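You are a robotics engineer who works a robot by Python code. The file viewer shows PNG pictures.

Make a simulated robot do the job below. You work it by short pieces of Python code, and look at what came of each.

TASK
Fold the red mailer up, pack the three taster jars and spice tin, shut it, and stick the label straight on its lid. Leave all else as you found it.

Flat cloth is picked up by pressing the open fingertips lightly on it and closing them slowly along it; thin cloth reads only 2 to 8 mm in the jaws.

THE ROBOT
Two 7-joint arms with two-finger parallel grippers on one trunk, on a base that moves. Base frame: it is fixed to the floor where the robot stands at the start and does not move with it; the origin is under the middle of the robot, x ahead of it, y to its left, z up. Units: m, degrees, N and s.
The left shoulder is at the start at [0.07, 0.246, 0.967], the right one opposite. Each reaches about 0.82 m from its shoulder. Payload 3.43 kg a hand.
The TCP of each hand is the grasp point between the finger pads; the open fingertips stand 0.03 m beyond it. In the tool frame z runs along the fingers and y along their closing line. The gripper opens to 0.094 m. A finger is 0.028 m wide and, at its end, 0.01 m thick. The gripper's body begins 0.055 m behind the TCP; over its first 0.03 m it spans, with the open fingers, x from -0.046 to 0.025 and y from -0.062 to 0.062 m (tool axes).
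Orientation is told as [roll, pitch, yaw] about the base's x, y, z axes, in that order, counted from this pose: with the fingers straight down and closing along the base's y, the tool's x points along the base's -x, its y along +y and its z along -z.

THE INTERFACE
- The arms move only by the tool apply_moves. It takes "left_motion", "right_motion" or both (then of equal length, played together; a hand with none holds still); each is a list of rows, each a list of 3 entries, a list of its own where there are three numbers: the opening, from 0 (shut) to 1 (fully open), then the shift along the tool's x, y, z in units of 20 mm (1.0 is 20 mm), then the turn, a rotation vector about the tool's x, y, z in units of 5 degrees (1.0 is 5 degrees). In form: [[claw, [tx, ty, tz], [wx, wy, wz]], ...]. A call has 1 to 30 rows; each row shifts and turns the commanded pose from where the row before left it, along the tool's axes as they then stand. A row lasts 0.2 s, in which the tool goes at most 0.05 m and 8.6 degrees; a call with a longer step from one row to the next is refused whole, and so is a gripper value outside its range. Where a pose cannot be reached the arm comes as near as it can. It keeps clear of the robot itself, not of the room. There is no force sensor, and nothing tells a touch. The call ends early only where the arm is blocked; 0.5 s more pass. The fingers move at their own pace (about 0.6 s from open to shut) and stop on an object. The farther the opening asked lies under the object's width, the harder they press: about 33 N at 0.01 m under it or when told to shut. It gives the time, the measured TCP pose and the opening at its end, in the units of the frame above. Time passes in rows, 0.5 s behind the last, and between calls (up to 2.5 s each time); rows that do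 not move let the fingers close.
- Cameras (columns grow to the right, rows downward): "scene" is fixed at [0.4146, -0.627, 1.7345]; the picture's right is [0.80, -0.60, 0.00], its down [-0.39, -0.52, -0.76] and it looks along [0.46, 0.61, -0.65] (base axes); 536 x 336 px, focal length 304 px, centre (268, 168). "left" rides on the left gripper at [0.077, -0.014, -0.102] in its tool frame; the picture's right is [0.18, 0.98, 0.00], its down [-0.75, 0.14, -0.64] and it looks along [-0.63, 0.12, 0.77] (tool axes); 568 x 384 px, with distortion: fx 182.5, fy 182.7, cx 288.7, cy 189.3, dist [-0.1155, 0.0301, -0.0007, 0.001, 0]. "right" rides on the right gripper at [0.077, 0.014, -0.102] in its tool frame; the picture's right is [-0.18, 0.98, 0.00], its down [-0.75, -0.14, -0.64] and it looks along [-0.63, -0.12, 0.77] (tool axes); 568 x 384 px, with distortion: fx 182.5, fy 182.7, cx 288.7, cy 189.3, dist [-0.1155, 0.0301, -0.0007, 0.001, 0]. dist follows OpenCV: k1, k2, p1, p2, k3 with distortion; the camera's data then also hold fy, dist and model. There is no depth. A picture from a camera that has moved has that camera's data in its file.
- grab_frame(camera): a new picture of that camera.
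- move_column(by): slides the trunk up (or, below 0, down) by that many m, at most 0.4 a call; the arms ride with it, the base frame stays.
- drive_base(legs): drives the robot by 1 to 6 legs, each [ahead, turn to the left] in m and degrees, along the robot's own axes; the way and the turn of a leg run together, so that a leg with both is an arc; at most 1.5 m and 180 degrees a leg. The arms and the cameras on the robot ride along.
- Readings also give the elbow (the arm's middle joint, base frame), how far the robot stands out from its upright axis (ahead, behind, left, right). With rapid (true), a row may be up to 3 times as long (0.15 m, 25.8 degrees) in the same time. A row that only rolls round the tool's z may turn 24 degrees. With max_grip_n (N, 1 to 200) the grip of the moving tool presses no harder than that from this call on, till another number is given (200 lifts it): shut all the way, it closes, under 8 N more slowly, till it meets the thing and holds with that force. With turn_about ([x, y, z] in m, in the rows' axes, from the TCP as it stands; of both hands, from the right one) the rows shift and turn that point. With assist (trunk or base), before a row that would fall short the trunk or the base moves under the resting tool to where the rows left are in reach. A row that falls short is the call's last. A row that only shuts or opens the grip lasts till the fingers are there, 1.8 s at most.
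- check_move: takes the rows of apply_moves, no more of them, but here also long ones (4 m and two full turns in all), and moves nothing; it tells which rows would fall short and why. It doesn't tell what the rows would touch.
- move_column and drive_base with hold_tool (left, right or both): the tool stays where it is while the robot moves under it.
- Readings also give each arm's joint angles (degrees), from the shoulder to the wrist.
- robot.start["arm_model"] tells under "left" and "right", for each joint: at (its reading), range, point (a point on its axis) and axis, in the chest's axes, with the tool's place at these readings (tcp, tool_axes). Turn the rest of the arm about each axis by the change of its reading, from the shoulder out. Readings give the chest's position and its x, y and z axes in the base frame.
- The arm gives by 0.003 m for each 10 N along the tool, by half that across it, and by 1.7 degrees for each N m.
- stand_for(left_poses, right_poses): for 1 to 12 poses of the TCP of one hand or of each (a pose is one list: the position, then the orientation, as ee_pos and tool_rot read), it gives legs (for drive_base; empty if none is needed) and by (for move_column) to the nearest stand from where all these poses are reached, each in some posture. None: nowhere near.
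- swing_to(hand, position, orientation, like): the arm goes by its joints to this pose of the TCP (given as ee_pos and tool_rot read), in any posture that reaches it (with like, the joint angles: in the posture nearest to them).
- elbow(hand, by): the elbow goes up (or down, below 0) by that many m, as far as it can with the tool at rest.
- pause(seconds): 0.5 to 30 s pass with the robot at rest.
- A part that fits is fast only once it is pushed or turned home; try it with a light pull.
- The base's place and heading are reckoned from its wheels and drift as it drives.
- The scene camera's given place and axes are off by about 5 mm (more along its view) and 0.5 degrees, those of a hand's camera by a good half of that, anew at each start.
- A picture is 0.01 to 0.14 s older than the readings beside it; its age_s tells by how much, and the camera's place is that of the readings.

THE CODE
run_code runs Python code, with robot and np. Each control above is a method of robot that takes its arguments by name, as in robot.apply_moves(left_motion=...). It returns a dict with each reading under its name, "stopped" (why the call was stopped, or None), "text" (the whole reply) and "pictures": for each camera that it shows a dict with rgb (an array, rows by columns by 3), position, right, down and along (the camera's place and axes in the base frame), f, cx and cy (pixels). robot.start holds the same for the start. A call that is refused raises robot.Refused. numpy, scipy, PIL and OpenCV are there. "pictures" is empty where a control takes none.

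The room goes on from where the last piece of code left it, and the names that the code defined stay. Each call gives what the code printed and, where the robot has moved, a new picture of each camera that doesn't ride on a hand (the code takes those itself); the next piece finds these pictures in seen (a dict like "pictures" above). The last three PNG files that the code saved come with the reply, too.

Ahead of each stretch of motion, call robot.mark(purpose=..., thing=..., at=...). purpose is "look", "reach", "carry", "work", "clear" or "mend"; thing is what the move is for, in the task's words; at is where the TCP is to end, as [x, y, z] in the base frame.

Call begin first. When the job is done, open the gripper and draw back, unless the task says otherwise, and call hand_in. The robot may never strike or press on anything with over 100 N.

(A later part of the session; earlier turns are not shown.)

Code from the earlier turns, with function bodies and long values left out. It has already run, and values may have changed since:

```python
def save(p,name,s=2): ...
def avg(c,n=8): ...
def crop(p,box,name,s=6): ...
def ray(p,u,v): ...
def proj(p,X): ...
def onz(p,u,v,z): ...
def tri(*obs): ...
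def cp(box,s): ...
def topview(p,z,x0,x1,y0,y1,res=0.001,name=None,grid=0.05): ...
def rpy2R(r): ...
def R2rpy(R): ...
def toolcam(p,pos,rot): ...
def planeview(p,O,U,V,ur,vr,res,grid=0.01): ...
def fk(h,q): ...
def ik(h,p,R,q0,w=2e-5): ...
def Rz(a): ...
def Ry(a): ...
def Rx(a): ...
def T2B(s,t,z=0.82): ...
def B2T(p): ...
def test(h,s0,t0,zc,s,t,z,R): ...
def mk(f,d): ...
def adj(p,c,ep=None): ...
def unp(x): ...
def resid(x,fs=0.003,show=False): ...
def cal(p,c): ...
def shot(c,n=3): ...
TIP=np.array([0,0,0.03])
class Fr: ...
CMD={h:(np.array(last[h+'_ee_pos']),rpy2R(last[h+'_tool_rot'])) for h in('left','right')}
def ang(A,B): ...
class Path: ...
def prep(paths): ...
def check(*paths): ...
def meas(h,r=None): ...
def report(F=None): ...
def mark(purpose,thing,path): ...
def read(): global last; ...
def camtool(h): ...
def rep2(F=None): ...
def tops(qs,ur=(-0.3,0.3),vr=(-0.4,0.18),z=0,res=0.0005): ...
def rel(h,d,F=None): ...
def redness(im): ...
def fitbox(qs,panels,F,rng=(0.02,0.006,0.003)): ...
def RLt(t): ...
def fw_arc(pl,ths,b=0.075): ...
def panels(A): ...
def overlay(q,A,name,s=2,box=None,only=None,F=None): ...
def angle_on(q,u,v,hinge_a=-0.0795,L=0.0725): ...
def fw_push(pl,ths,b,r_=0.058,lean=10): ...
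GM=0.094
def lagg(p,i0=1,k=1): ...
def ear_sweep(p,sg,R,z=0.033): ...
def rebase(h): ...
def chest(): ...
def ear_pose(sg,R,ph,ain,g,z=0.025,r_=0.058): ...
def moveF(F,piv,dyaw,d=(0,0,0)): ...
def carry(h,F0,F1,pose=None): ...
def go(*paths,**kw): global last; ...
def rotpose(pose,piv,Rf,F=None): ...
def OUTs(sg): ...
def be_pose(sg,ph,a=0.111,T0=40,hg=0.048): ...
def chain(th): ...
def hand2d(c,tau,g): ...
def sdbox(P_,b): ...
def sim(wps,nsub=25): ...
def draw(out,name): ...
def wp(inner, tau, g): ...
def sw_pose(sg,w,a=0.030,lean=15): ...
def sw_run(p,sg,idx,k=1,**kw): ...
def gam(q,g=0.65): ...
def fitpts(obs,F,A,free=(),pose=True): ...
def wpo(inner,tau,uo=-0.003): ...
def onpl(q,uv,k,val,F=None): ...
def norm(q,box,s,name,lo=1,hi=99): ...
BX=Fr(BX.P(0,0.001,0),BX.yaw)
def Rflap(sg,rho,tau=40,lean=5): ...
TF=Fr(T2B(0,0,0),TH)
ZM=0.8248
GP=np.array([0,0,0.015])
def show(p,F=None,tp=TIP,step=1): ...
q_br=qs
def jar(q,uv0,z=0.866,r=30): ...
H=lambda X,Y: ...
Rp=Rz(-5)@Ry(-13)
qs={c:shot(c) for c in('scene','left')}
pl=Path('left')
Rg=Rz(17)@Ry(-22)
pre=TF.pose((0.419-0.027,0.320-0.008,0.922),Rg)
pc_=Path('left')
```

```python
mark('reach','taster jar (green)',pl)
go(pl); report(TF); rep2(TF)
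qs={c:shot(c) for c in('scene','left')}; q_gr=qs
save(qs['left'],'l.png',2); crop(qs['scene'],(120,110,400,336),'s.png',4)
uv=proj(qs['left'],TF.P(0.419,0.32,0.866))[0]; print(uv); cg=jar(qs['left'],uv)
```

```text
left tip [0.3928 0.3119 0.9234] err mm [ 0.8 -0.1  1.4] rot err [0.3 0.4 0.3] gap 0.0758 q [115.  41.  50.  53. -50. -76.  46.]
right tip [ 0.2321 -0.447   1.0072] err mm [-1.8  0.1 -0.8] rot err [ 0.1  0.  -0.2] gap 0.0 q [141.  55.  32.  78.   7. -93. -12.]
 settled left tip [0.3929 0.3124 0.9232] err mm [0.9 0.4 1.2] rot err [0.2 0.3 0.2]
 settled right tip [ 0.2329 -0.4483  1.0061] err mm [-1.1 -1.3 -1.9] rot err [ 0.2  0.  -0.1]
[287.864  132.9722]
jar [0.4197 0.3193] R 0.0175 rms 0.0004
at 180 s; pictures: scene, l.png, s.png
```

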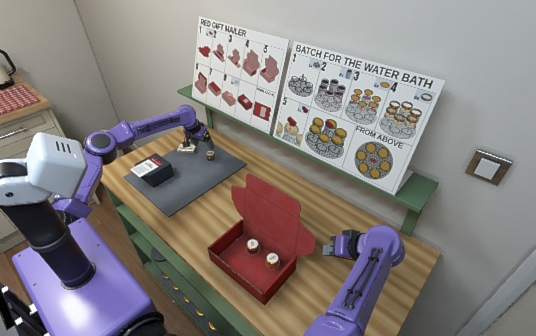

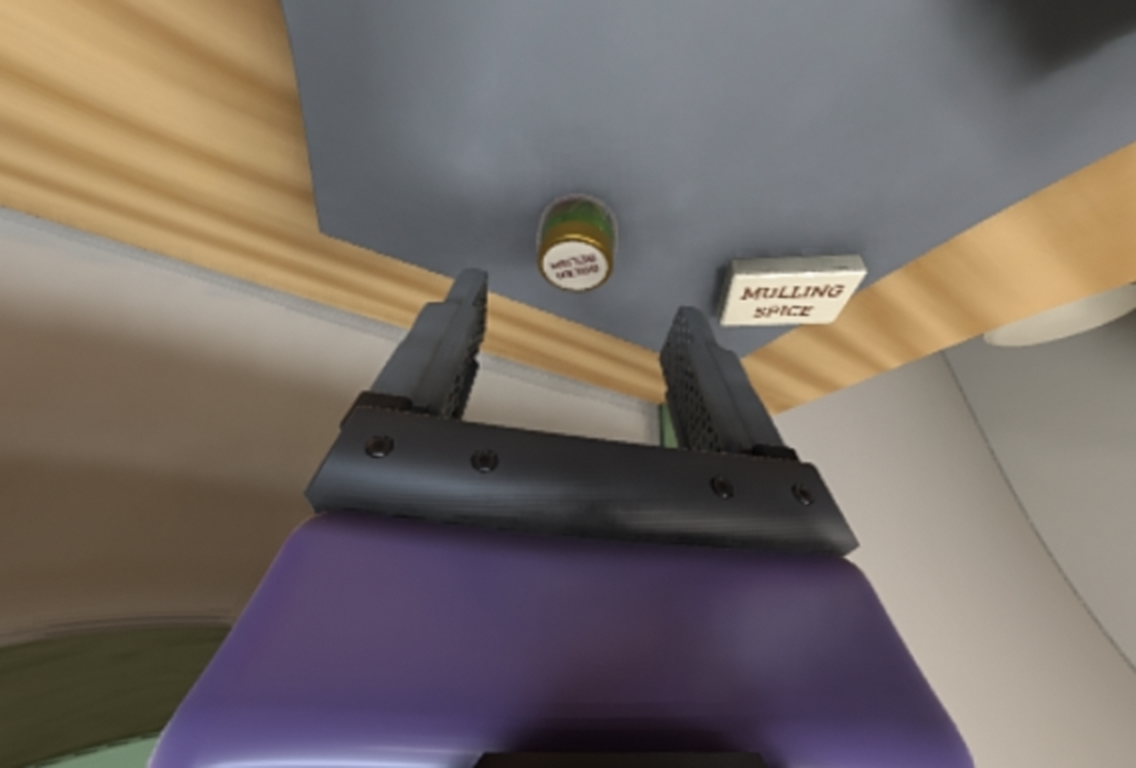

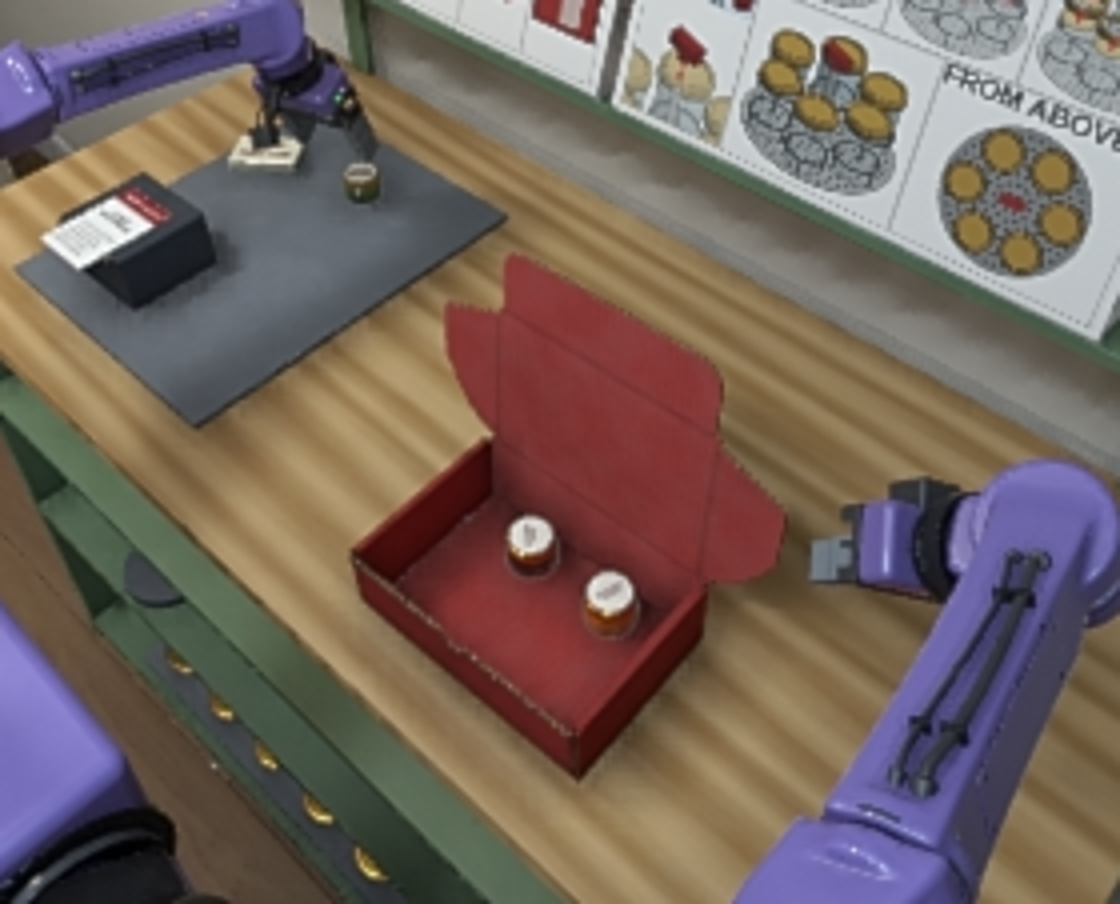

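```python
rebase('left')
pl=Path('left')
g_gr=TF.pose((0.419,0.3193,0.8535),Rg,tp=GP)
pl.to(g_gr,0.070/GM,n=5)
pl.wait(1); pl.add(g_gr,0.038/GM); pl.wait(1)
mark('reach','taster jar (green)',pl)
go(pl); report(TF); rep2(TF)
qs={c:shot(c) for c in('scene','left')}; q_gr2=qs
save(qs['left'],'l.png',2); crop(q_gr['left'],(350,115,445,175),'a.png',12)
pl=Path('left')
Rp=Rz(-3)@Ry(-22)
pl.to(BX.pose((-0.020,-0.057,0.043),Rp,tp=GP),via=[TF.P(0.40,0.313,0.96),TF.P(0.27,0.22,0.97),BX.P(-0.06,0.28,0.14),BX.P(-0.03,0.0,0.16),BX.P(-0.025,-0.06,0.14),BX.P(-0.02,-0.057,0.09)],tp=GP,v=0.044)
for z in(0.034,0.029): pl.add(BX.pose((-0.020,-0.057,z),Rp,tp=GP))
show(pl,tp=GP,step=2); check(pl)
```

```text
left tip [0.425  0.3206 0.8394] err mm [ 0.6 -0.3 -0.2] rot err [-0.  -0.  -0.2] gap 0.0467 q [ 99.  33.  52.  34. -46. -68.  34.]
right tip [ 0.2323 -0.4468  1.007 ] err mm [-1.6  0.2 -1. ] rot err [ 0.1  0.  -0.2] gap 0.0 q [141.  55.  32.  78.   7. -93. -12.]
 settled left tip [0.4234 0.3214 0.8409] err mm [-1.   0.4  1.3] rot err [-0.1 -0.1 -0.2]
 settled right tip [ 0.2331 -0.4481  1.0059] err mm [-0.9 -1.1 -2.1] rot err [ 0.1  0.1 -0.1]
0 [0.295 0.544 0.031] 0.038
2 [0.273 0.532 0.075] 0.038
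4 [0.229 0.498 0.106] 0.038
6 [0.176 0.449 0.123] 0.038
8 [0.124 0.387 0.134] 0.038
10 [0.076 0.316 0.14 ] 0.038
12 [0.036 0.238 0.142] 0.038
14 [0.006 0.157 0.142] 0.038
16 [-0.013  0.078  0.137] 0.038
18 [-0.022  0.005  0.125] 0.038
20 [-0.022 -0.048  0.093] 0.038
22 [-0.02  -0.057  0.043] 0.038
24 [-0.02  -0.057  0.029] 0.038
check 24 rows: every row is in reach
at 183 s; pictures: scene, l.png, a.png
```

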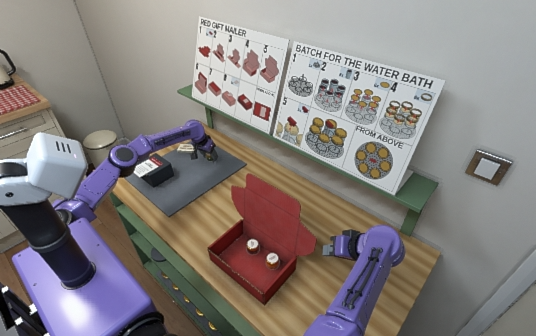

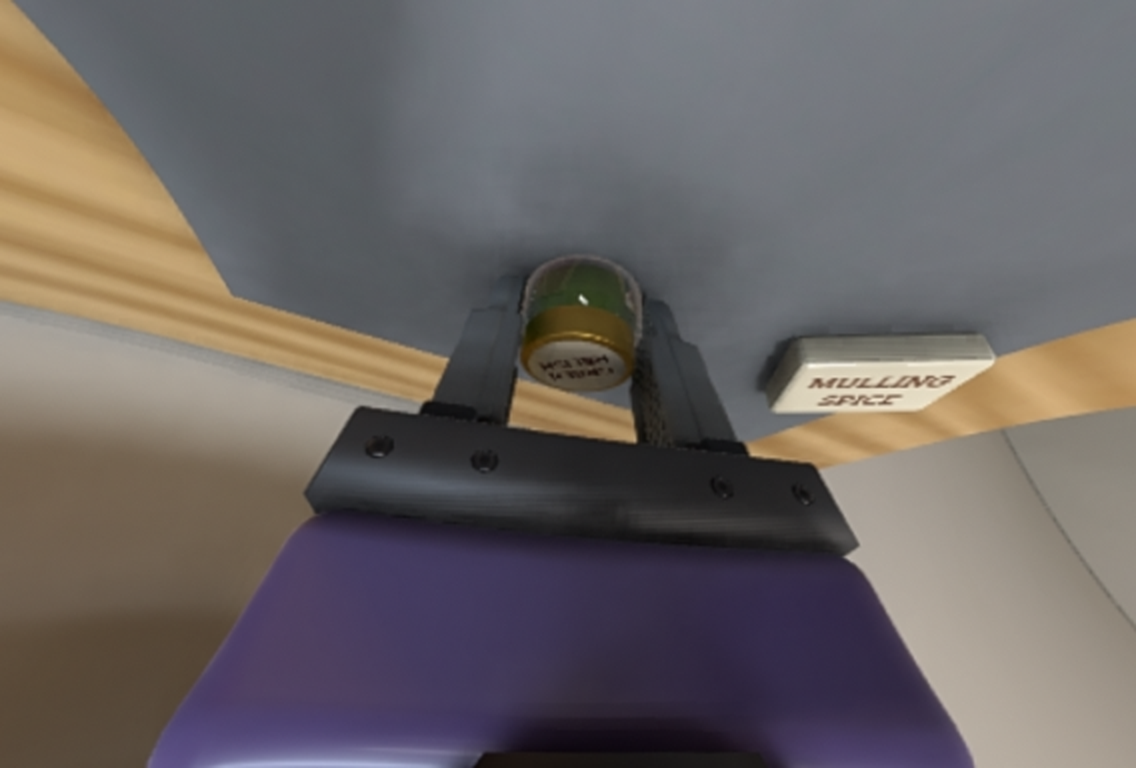

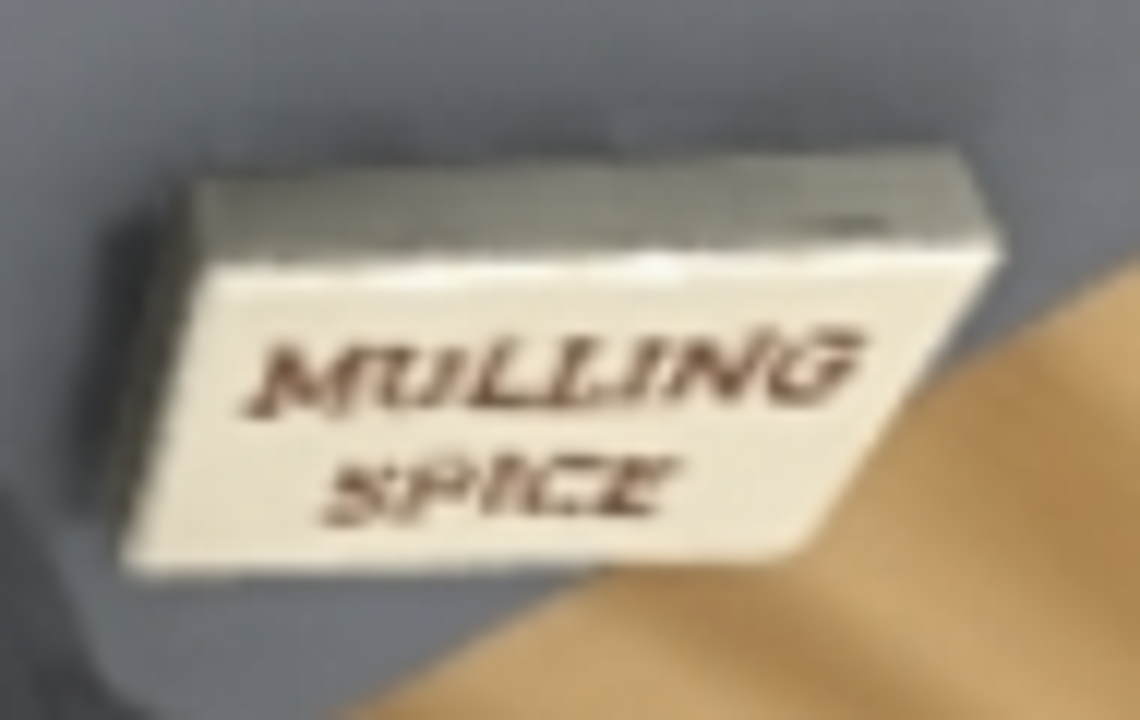

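```python
mark('carry','taster jar (green) into the mailer',pl)
go(pl); report(); rep2()
qs={c:shot(c) for c in('scene','left')}
save(gam(qs['left']),'l.png',2)
c1=cp((260,150),12); c2=cp((350,115),12)
P1=[(126,280),(787,178),(830,452),(253,537)]; P2=[(203,262),(1015,240),(800,562),(113,583)]
t=[]
for a,b in zip(P1,P2):
    X,r=tri((q_br['left'],*c1(*a)),(q_gr['left'],*c2(*b))); t.append(TF.inv(X)); print(TF.inv(X),r)
t=np.array(t); print(t.mean(0))
for i in range(4): d=t[(i+1)%4]-t[i]; print('  ',np.linalg.norm(d).round(4),np.degrees(np.arctan2(d[1],d[0])).round(1))
```

```text
left tip [-0.0176 -0.0579  0.0142] err mm [-3.2 -0.6 -0.9] rot err [ 0.1 -0.2  0. ] gap 0.0467 q [121. -18.  61.  85. -58. -70. 116.]
right tip [ 0.0785 -0.2152  0.1839] err mm [-1.5 -0.2 -1.1] rot err [ 0.1  0.  -0.2] gap 0.0 q [141.  55.  32.  78.   7. -93. -12.]
 settled left tip [-0.0185 -0.0573  0.0136] err mm [-4.1  0.  -1.5] rot err [ 0.1 -0.3  0. ]
 settled right tip [ 0.0792 -0.2165  0.1829] err mm [-0.8 -1.5 -2.1] rot err [ 0.2  0.1 -0.1]
[0.3894 0.4158 0.845 ] [0.0002, 0.0002]
[0.3402 0.4849 0.8446] [0.0001, 0.0001]
[0.3832 0.5157 0.8462] [0.0002, 0.0002]
[0.4344 0.4482 0.8462] [0.0002, 0.0002]
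[0.3868 0.4661 0.8455]
   0.0848 125.5
   0.053 35.6
   0.0847 -52.9
   0.0554 -144.3
at 188 s; pictures: scene, l.png
```

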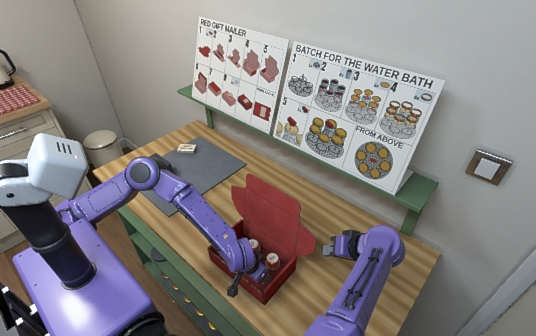

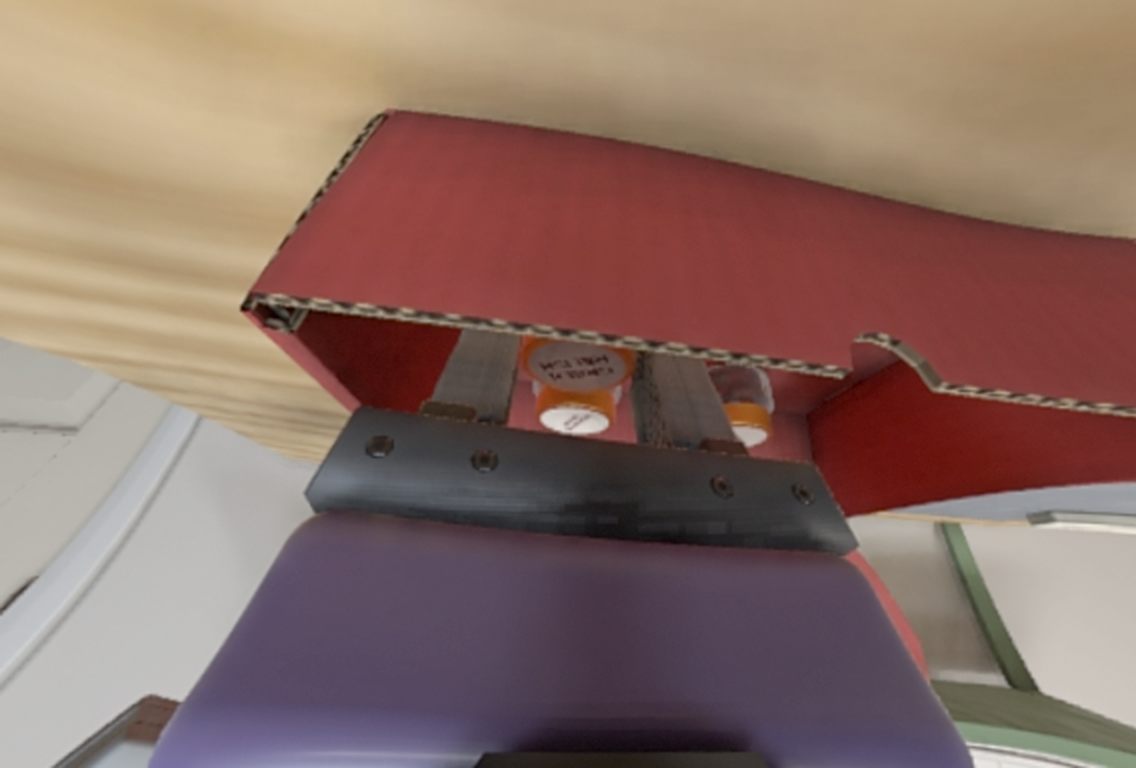

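```python
pl=Path('left')
pl.add(CMD['left'],0.060/GM); pl.wait(1)
Rt=Rz(36)@Ry(-28); ax=Rt@np.array([0,0,-1.])
tc=np.array([0.3868,0.4661]); e36=np.array([np.cos(np.radians(36)),np.sin(np.radians(36))])
tip_t=np.r_[tc+0.006*e36,ZM+0.0085]
pre=TF.pose(tip_t-0.055*ax,Rt)
pl.to(pre,1.0,via=[BX.P(-0.02,-0.057,0.14),BX.P(-0.03,-0.03,0.15),BX.P(-0.04,0.27,0.14),TF.P(0.26,0.26,0.98),TF.P(0.34,0.42,0.96)],gf=(0.3,0.7),v=0.046)
show(pl,step=2)
pc_=Path('left'); pc_.pts=list(pl.pts); pc_.to(TF.pose(tip_t,Rt),n=3); check(pc_)
```

```text
0 [-0.014 -0.057  0.015] 0.038
2 [-0.014 -0.057  0.015] 0.06
4 [-0.017 -0.052  0.066] 0.06
6 [-0.02  -0.011  0.112] 0.06
8 [-0.013  0.06   0.131] 0.06
10 [0.001 0.14  0.139] 0.06
12 [0.023 0.223 0.142] 0.069
14 [0.052 0.307 0.143] 0.077
16 [0.085 0.389 0.141] 0.085
18 [0.122 0.467 0.137] 0.094
20 [0.16  0.538 0.129] 0.094
22 [0.197 0.6   0.115] 0.094
24 [0.229 0.65  0.093] 0.094
26 [0.252 0.68  0.059] 0.094
check 29 rows: every row is in reach
at 188 s; pictures: scene
```

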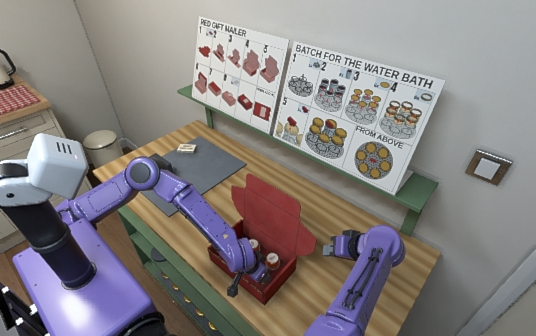

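```python
mark('reach','spice tin',pl)
go(pl); report(TF); rep2(TF)
qs={c:shot(c) for c in('scene','left')}; q_tin=qs
crop(qs['left'],(200,90,380,200),'l.png',7); crop(qs['scene'],(120,110,400,336),'s.png',4)
```

```text
left tip [0.3699 0.4518 0.8813] err mm [-0.8 -2.6 -0.5] rot err [ 0.1 -0.  -0.1] gap 0.0941 q [111.  49.  46.  48. -59. -65.  52.]
right tip [ 0.2325 -0.4468  1.007 ] err mm [-1.4  0.2 -1. ] rot err [ 0.1  0.  -0.2] gap 0.0 q [141.  55.  32.  78.   7. -93. -12.]
 settled left tip [0.3697 0.4521 0.8812] err mm [-1.  -2.3 -0.7] rot err [ 0.1 -0.  -0.1]
 settled right tip [ 0.2332 -0.4482  1.006 ] err mm [-0.7 -1.1 -2. ] rot err [ 0.1  0.1 -0.1]
at 194 s; pictures: scene, l.png, s.png
```

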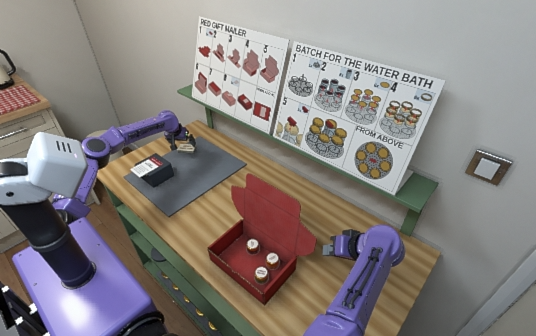

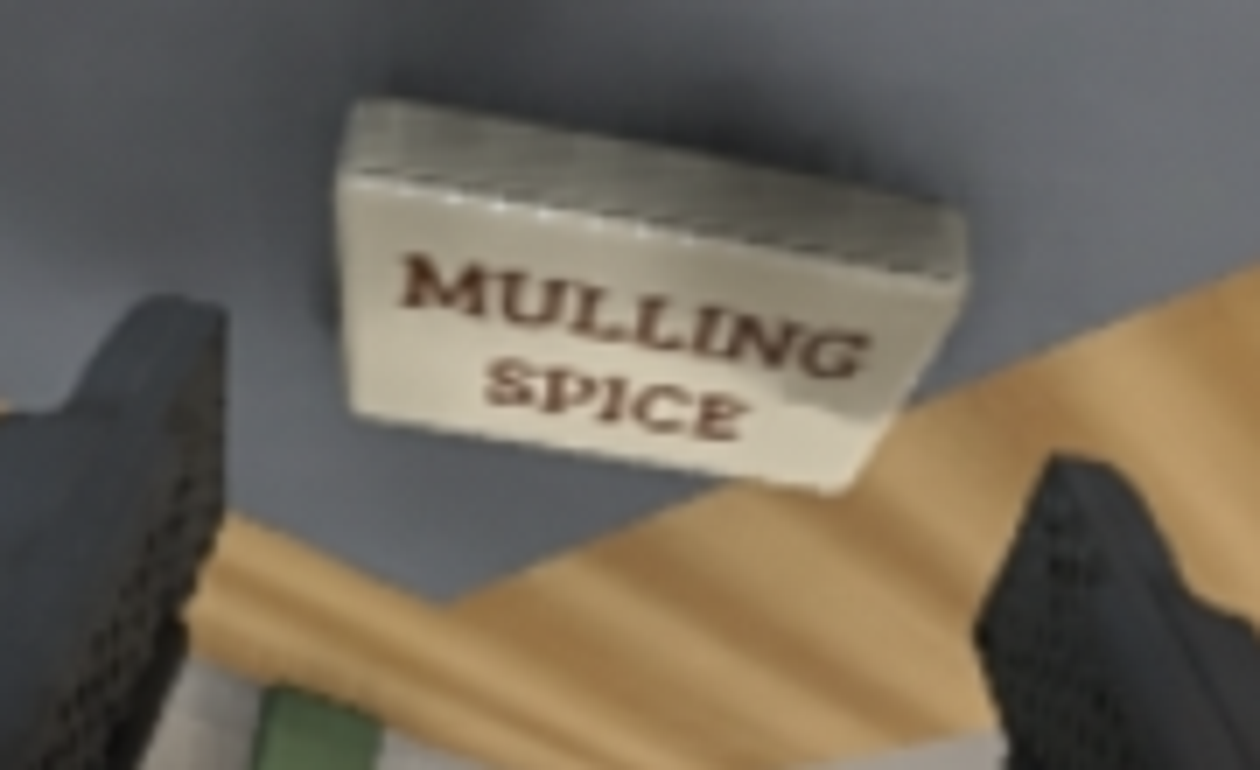

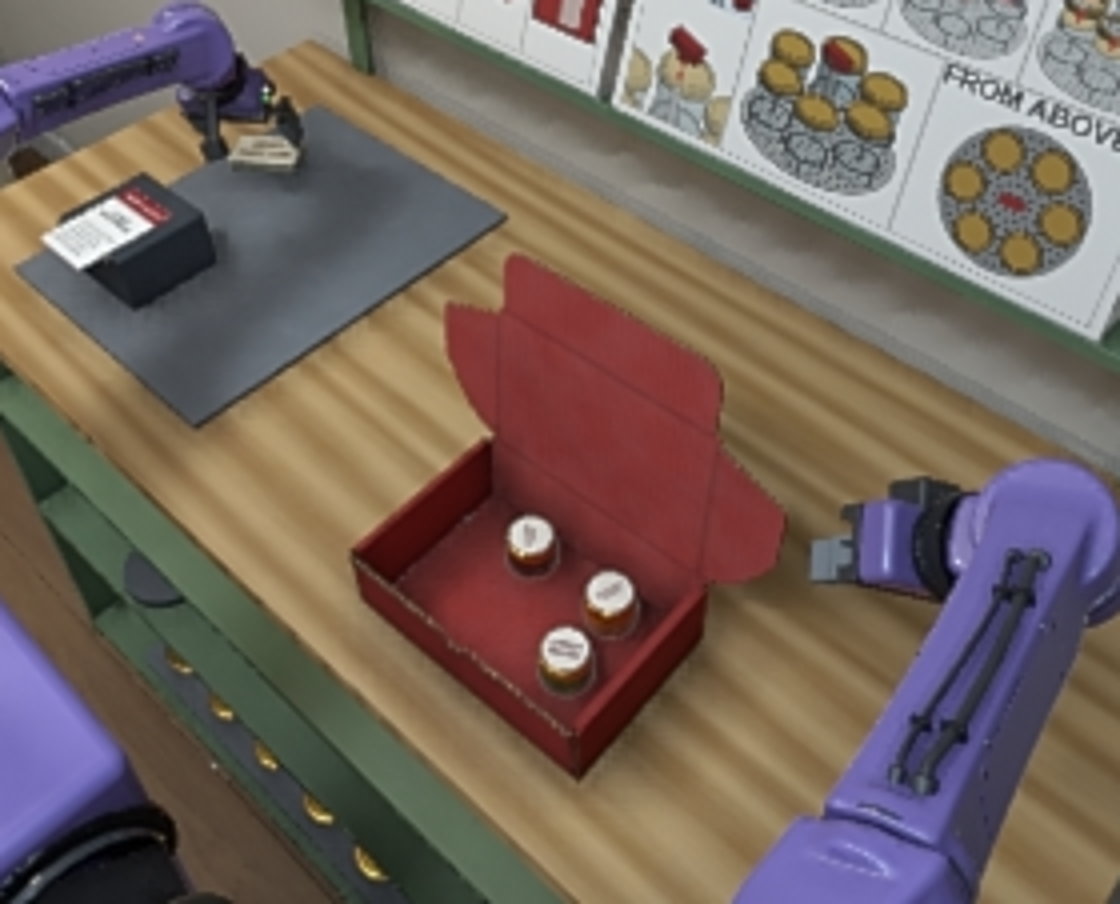

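```python
c=cp((200,90),7); q=qs['left']; pc,Rc=camtool('left')
t=np.array([onz(q,*c(*uv),0.8455) for uv in[(334,166),(978,281),(840,498),(352,418)]])
print(np.array([TF.inv(x) for x in t]).round(4), TF.inv(t.mean(0)))
print('tool',((t-pc)@Rc).round(4))
for uv in[(228,310),(1052,455)]:
    o,d=ray(q,*c(*uv)); o=Rc.T@(o-pc); d=Rc.T@d; print('tip corner',(o+(0.03-o[2])/d[2]*d).round(4))
cs=cp((120,110),4)
for uv in[(531,535),(609,591),(566,649)]: print('jar in box',BX.inv(onz(qs['scene'],*cs(*uv),0.864)))
```

```text
[[0.3897 0.4152 0.8455]
 [0.3394 0.4827 0.8455]
 [0.3857 0.5159 0.8455]
 [0.4346 0.4489 0.8455]] [0.3873 0.4657 0.8455]
tool [[ 0.0216 -0.0417  0.0588]
 [ 0.0227  0.0425  0.0584]
 [-0.0276  0.0423  0.0852]
 [-0.0279 -0.0407  0.0853]]
tip corner [ 0.0135 -0.0476  0.03  ]
tip corner [0.0136 0.0487 0.03  ]
jar in box [0.0377 0.035  0.041 ]
jar in box [ 0.0378 -0.0529  0.041 ]
jar in box [-0.0256 -0.0604  0.041 ]
at 194 s; pictures: none, as the robot has not moved
```

```python
rebase('left')
tc=np.array([0.3873,0.4657]); tip_t=np.r_[tc+0.006*e36,ZM+0.0095]
pl=Path('left'); g_t=TF.pose(tip_t,Rt)
pl.to(g_t,1.0,n=5); pl.wait(1)
mark('reach','spice tin',pl)
go(pl); report(TF)
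e=meas('left')[0]-CMD['left'][0]
if np.linalg.norm(e)<0.004:
    pl=Path('left'); pl.add(g_t,0.077/GM); pl.wait(1); go(pl); report(TF); rep2(TF)
qs={c:shot(c) for c in('scene','left')}
save(qs['left'],'l.png',2)
```

```text
left tip [0.3918 0.47   0.8379] err mm [-0.3  0.8  3.6] rot err [-0.2 -0.3 -0.2] gap 0.0934 q [ 94.  38.  53.  21. -48. -63.  36.]
right tip [ 0.2333 -0.4467  1.0075] err mm [-0.6  0.3 -0.5] rot err [ 0.1 -0.1 -0.2] gap 0.0 q [141.  55.  32.  78.   7. -93. -12.]
left tip [0.391  0.4704 0.8368] err mm [-1.2  1.1  2.5] rot err [ 0.1 -0.2  0.1] gap 0.0843 q [ 93.  37.  53.  20. -48. -63.  36.]
right tip [ 0.2331 -0.4462  1.0077] err mm [-0.8  0.8 -0.3] rot err [ 0.1 -0.1 -0.2] gap 0.0 q [141.  55.  32.  78.   7. -93. -12.]
 settled left tip [0.3905 0.4715 0.836 ] err mm [-1.6  2.2  1.7] rot err [ 0.2 -0.1  0. ]
 settled right tip [ 0.2311 -0.4484  1.0077] err mm [-2.8 -1.4 -0.3] rot err [ 0.2 -0.1 -0.1]
at 196 s; pictures: scene, l.png
```

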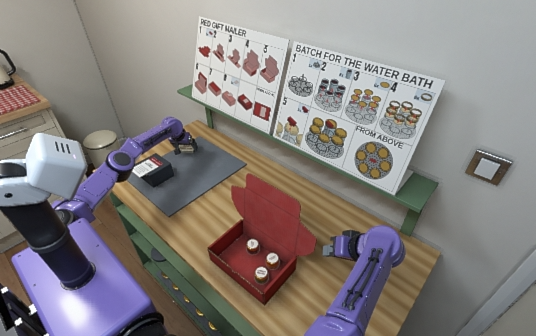

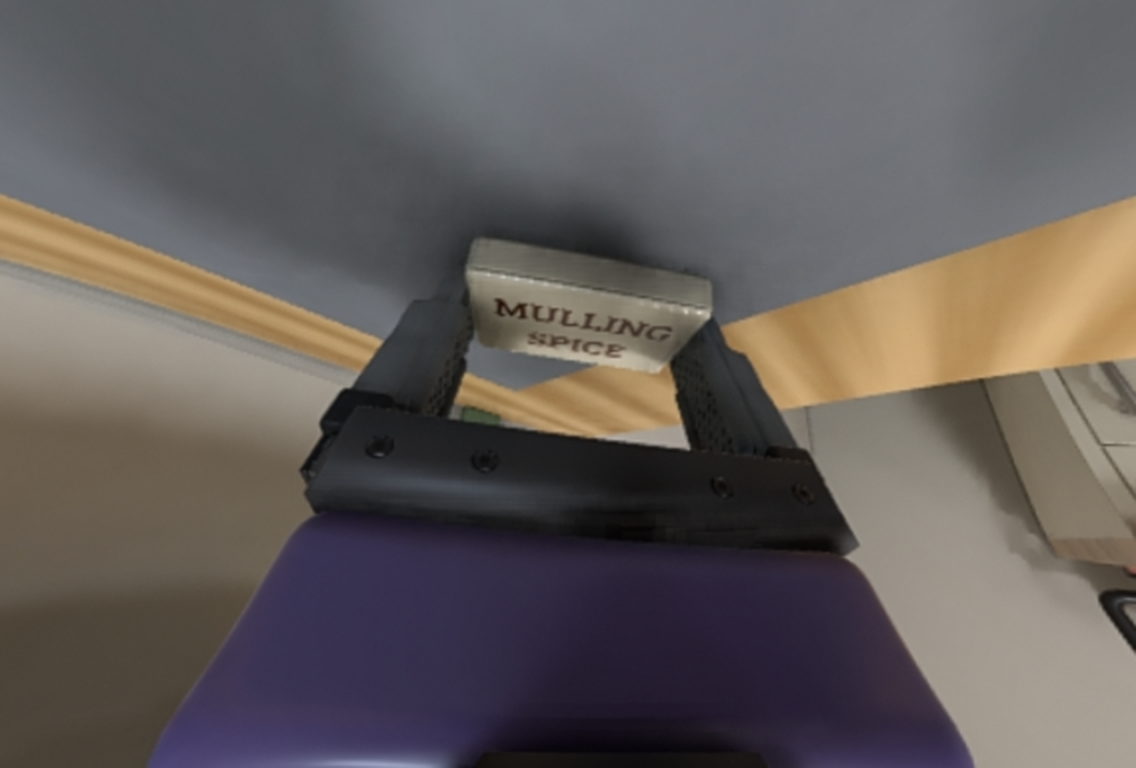

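```python
rebase('left')
pl=Path('left')
Rp=Ry(-28)
pl.to(BX.pose((-0.0145,0.037,0.028),Rp),via=[TF.P(0.365,0.45,0.95),TF.P(0.28,0.25,0.98),BX.P(-0.05,0.32,0.13),BX.P(-0.03,0.07,0.16),BX.P(-0.018,0.035,0.14),BX.P(-0.0145,0.037,0.08)],v=0.044,rf=(0.05,0.85))
show(pl,step=2); check(pl)
mark('carry','spice tin into the mailer',pl)
```

```text
0 [0.272 0.696 0.013] 0.077
2 [0.256 0.675 0.056] 0.077
4 [0.226 0.631 0.089] 0.077
6 [0.187 0.572 0.111] 0.077
8 [0.145 0.505 0.125] 0.077
10 [0.102 0.431 0.134] 0.077
12 [0.063 0.354 0.139] 0.077
14 [0.029 0.274 0.14 ] 0.077
16 [0.003 0.195 0.138] 0.077
18 [-0.014  0.12   0.129] 0.077
20 [-0.018  0.057  0.104] 0.077
22 [-0.015  0.037  0.052] 0.077
23 [-0.015  0.037  0.028] 0.077
check 23 rows: every row is in reach
at 196 s; pictures: scene
```

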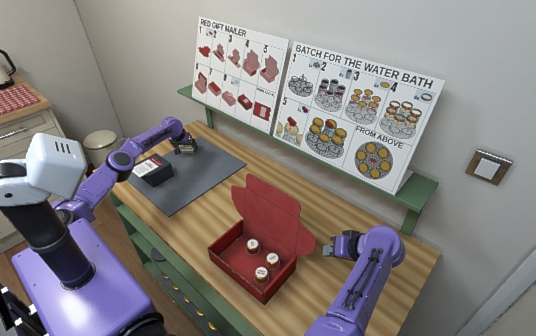

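```python
go(pl); report(); rep2()
qs={c:shot(c) for c in('scene','left','right')}
save(gam(qs['left']),'l.png',2); crop(qs['scene'],(180,150,360,336),'s.png',5); crop(gam(qs['right']),(250,0,500,230),'r.png',4)
```

```text
left tip [-0.0164  0.0369  0.0289] err mm [-1.9 -0.1  0.9] rot err [-0.4 -0.2 -0.3] gap 0.0843 q [130.  -4.  58. 108. -70. -66. 128.]
right tip [ 0.0801 -0.2152  0.1845] err mm [ 0.1 -0.2 -0.5] rot err [ 0.1  0.  -0.2] gap 0.0 q [141.  55.  32.  78.   7. -93. -12.]
 settled left tip [-0.0162  0.036   0.0293] err mm [-1.7 -1.   1.3] rot err [-0.4 -0.2 -0.4]
 settled right tip [ 0.0784 -0.2159  0.184 ] err mm [-1.6 -0.9 -1. ] rot err [ 0.2 -0.  -0.2]
at 202 s; pictures: scene, l.png, s.png, r.png
```

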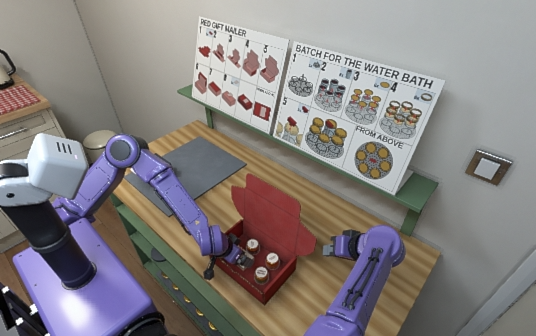

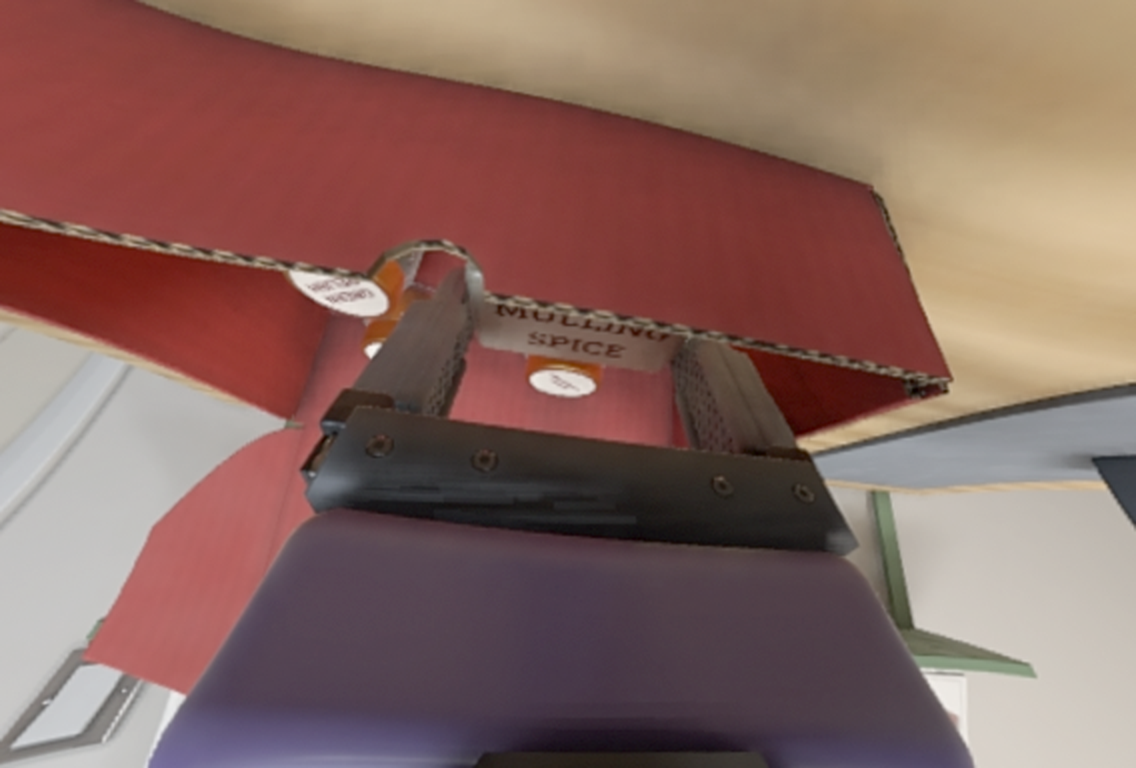

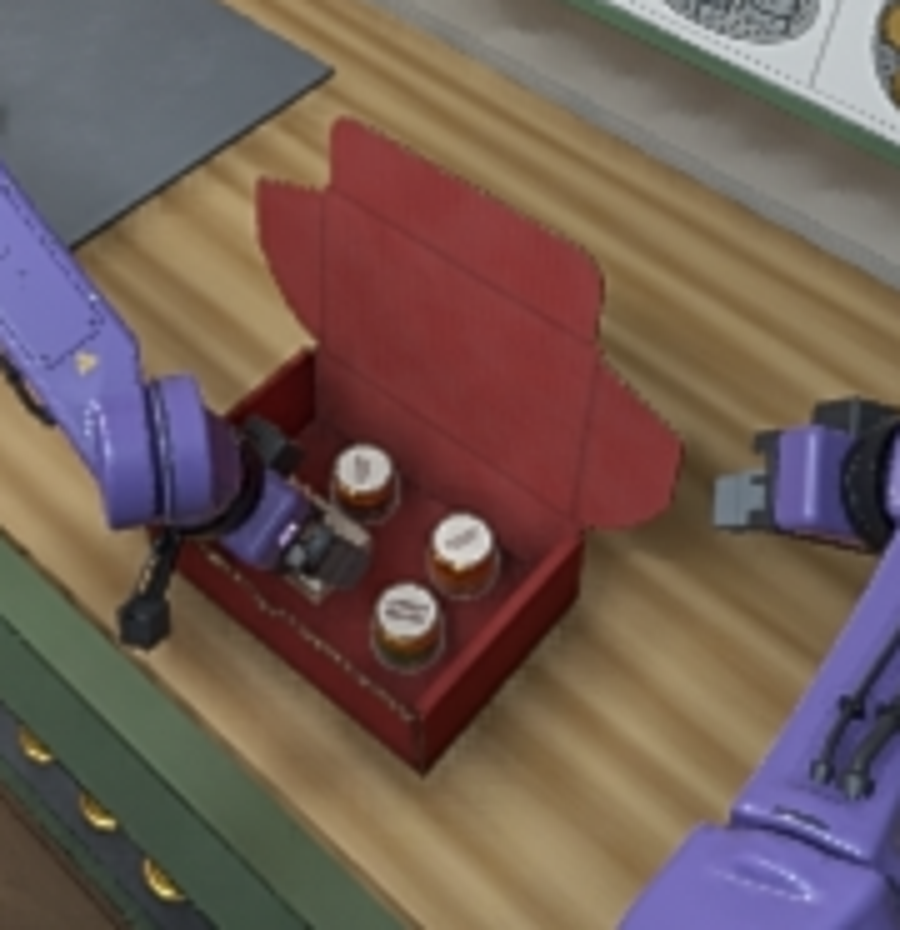

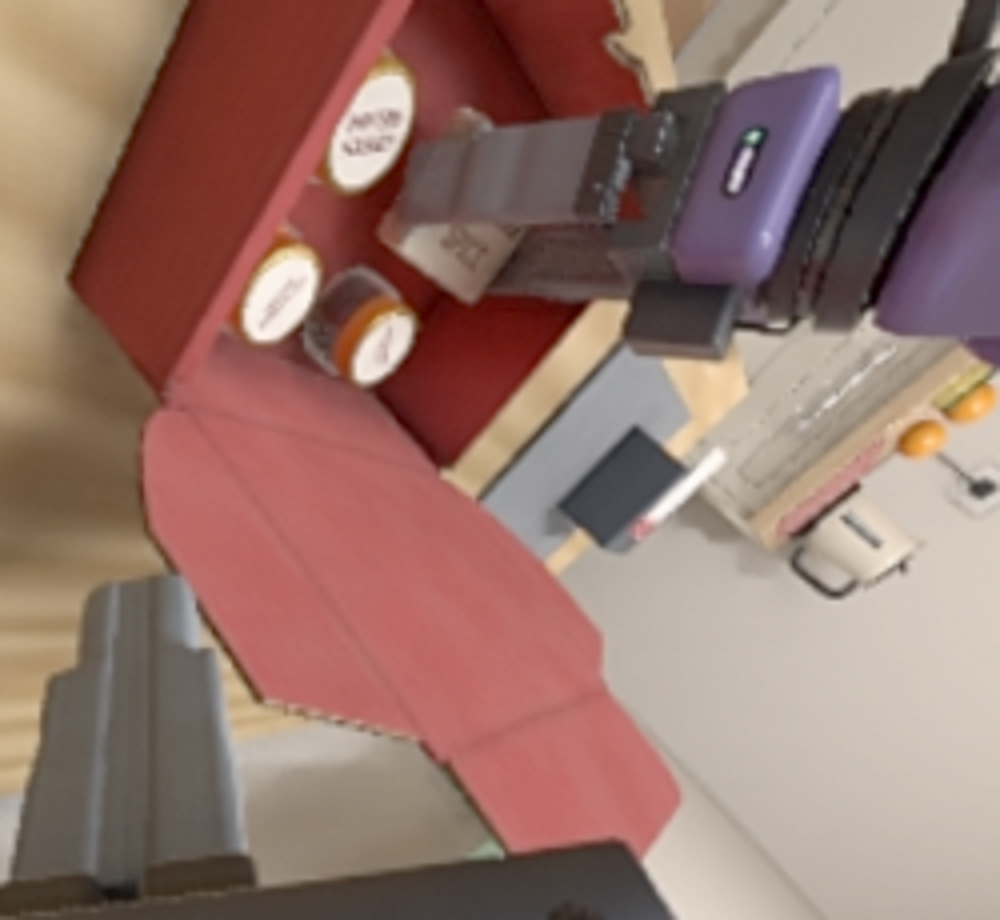

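```python
pl=Path('left')
for z in(0.019,0.013,0.010): pl.add(BX.pose((-0.0145,0.037,z),Rp))
mark('carry','spice tin into the mailer',pl)
go(pl); report()
def boxpts(x,y,z,st=0.006):
    g=[np.linspace(a,b,max(2,int(abs(b-a)/st)+1)) for a,b in(x,y,z)]; G=np.array(np.meshgrid(*g)).reshape(3,-1).T
    m=np.zeros(len(G),bool)
    for k in range(3): m|=(G[:,k]==g[k][0])|(G[:,k]==g[k][-1])
    return G[m]
def hand(h,g):
    s=-1 if h=='left' else 1; o={}
    o['fing']=np.vstack([boxpts((-.0135,.0135),(k*g/2,k*(g/2+.010)),(.008,.03),.004) for k in(1,-1)]+[boxpts((-.014,.014),(k*g/2,k*(g/2+.017)),(-.055,.008)) for k in(1,-1)])
    o['body']=np.vstack([boxpts((-.025,.025),(-.058,.058),(-.07,-.055)),boxpts((-.028,.028),(-.05,.05),(-.105,-.07)),boxpts((-.048,-.025),(-.03,.03),(-.098,-.057))])
    th=np.linspace(0,2*np.pi,24); o['wrist']=np.array([(.043*np.cos(t),.043*np.sin(t),z) for t in th for z in np.arange(-.22,-.104,.012)])
    o['cam']=np.vstack([boxpts((.066,.102),(s*.014-.018,s*.014+.018),(-.13,-.094)),np.linspace([.04,s*.007,-.125],[.075,s*.014,-.115],6)])
    return o
def pdist(P,V):
    n=np.cross(V[1]-V[0],V[2]-V[0]); n/=np.linalg.norm(n); d=(P-V[0])@n; ins=[]; best=np.full(len(P),9.)
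    for a,b in zip(V,np.roll(V,-1,0)):
        e=b-a; t=np.clip((P-a)@e/(e@e),0,1); best=np.minimum(best,np.linalg.norm(P-a-t[:,None]*e,axis=1)); ins.append(np.cross(e,P-a)@n)
    ins=np.array(ins); inside=(ins>=0).all(0)|(ins<=0).all(0); return np.where(inside,abs(d),best)
def clear(h,pt,A,only=('F','B','L','T','DL','DR','OL','OR','IL','IR'),F=None):
    F=F or BX; Pn=panels(A); out={}
    for k,X in hand(h,pt[2]*GM).items():
        W=(pt[0]+X@pt[1].T-F.o)@F.R; ds={n:pdist(W,Pn[n]).min() for n in only}; ds['table']=W[:,2].min(); n=min(ds,key=ds.get); out[k]=(n,round(ds[n]*1000))
    return out
A1=dict(F=85,B=85.5,FEL=90,BEL=90,FER=90,BER=90,OL=90,SL=88,IL=92,OR=90,SR=88,IR=92)
pl=Path('left'); pl.add(CMD['left'],1.0); pl.wait(1)
pl.to(BX.pose((0.080,0.215,0.185),Rflap(1,40)),0.0,via=[BX.P(-0.015,0.037,0.13),BX.P(-0.02,0.06,0.16),BX.P(-0.01,0.22,0.175),BX.P(0.04,0.235,0.185)],rf=(0.2,1),gf=(0.35,0.75))
for i,pt in enumerate(pl.pts): print(i,BX.inv(pt[0]+pt[1]@TIP).round(3),clear('left',pt,A1))
check(pl)
```

```text
left tip [-0.0153  0.037   0.0107] err mm [-0.8 -0.   0.7] rot err [-0.3 -0.1 -0.3] gap 0.0843 q [128.  -5.  57. 108. -73. -65. 130.]
right tip [ 0.0801 -0.2153  0.1842] err mm [ 0.1 -0.3 -0.8] rot err [ 0.1  0.  -0.2] gap 0.0 q [141.  55.  32.  78.   7. -93. -12.]
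0 [-0.015  0.037  0.01 ] {'fing': ('table', 4), 'body': ('F', 9), 'wrist': ('F', 54), 'cam': ('F', 48)}
1 [-0.015  0.037  0.01 ] {'fing': ('table', 4), 'body': ('F', 9), 'wrist': ('F', 54), 'cam': ('F', 48)}
2 [-0.015  0.037  0.01 ] {'fing': ('table', 4), 'body': ('F', 9), 'wrist': ('F', 54), 'cam': ('F', 48)}
3 [-0.015  0.037  0.029] {'fing': ('IL', 14), 'body': ('F', 22), 'wrist': ('F', 71), 'cam': ('F', 58)}
4 [-0.015  0.039  0.053] {'fing': ('IL', 12), 'body': ('F', 45), 'wrist': ('F', 93), 'cam': ('F', 75)}
5 [-0.015  0.045  0.081] {'fing': ('IL', 14), 'body': ('IL', 70), 'wrist': ('F', 119), 'cam': ('F', 98)}
6 [-0.015  0.058  0.108] {'fing': ('IL', 24), 'body': ('OL', 94), 'wrist': ('T', 139), 'cam': ('F', 123)}
7 [-0.013  0.08   0.131] {'fing': ('OL', 46), 'body': ('DL', 99), 'wrist': ('T', 135), 'cam': ('F', 141)}
8 [-0.01   0.109  0.148] {'fing': ('OL', 65), 'body': ('DL', 94), 'wrist': ('T', 133), 'cam': ('OL', 158)}
9 [-0.003  0.139  0.16 ] {'fing': ('DL', 73), 'body': ('DL', 91), 'wrist': ('T', 139), 'cam': ('OL', 178)}
10 [0.006 0.169 0.169] {'fing': ('DL', 68), 'body': ('DL', 92), 'wrist': ('DL', 148), 'cam': ('DL', 197)}
11 [0.02  0.195 0.176] {'fing': ('DL', 61), 'body': ('DL', 100), 'wrist': ('DL', 155), 'cam': ('DL', 196)}
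12 [0.039 0.215 0.181] {'fing': ('DL', 55), 'body': ('DL', 106), 'wrist': ('DL', 161), 'cam': ('DL', 195)}
13 [0.062 0.22  0.184] {'fing': ('DL', 42), 'body': ('DL', 106), 'wrist': ('DL', 162), 'cam': ('DL', 185)}
14 [0.08  0.215 0.185] {'fing': ('DL', 28), 'body': ('DL', 101), 'wrist': ('DL', 157), 'cam': ('DL', 172)}
check 14 rows: every row is in reach
at 203 s; pictures: scene
```

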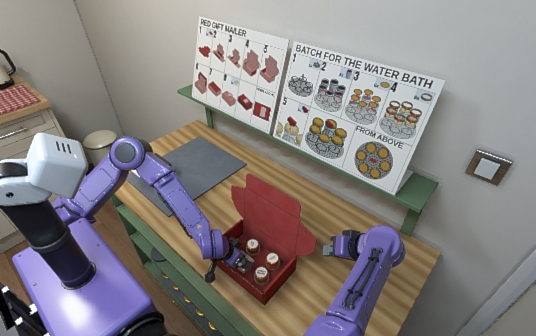

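```python
mark('reach','red mailer: side flaps of the lid',pl)
go(pl); report(); rep2()
qs={c:shot(c) for c in('scene','left','right')}
on=['base','F','B','L','T','DL','DR','OL','OR']
overlay(gam(qs['left']),A1,'l.png',4,(130,0,350,230),only=on); overlay(gam(qs['right']),A1,'r.png',4,(230,0,450,230),only=on); overlay(qs['scene'],A1,'s.png',6,(180,150,360,320),only=on)
```

```text
left tip [0.0787 0.2152 0.187 ] err mm [-1.3  0.2  2. ] rot err [-0.4  0.1 -0.1] gap 0.0001 q [114.  55.  78. 100. -30. -74.  24.]
right tip [ 0.08   -0.215   0.1846] err mm [-0.  -0.  -0.4] rot err [ 0.1  0.  -0.2] gap 0.0 q [141.  55.  32.  78.   7. -93. -12.]
 settled left tip [0.0775 0.2157 0.1863] err mm [-2.5  0.7  1.3] rot err [-0.4  0.1 -0.2]
 settled right tip [ 0.0783 -0.2157  0.1841] err mm [-1.7 -0.7 -0.9] rot err [ 0.2 -0.  -0.2]
at 206 s; pictures: scene, l.png, r.png, s.png
```

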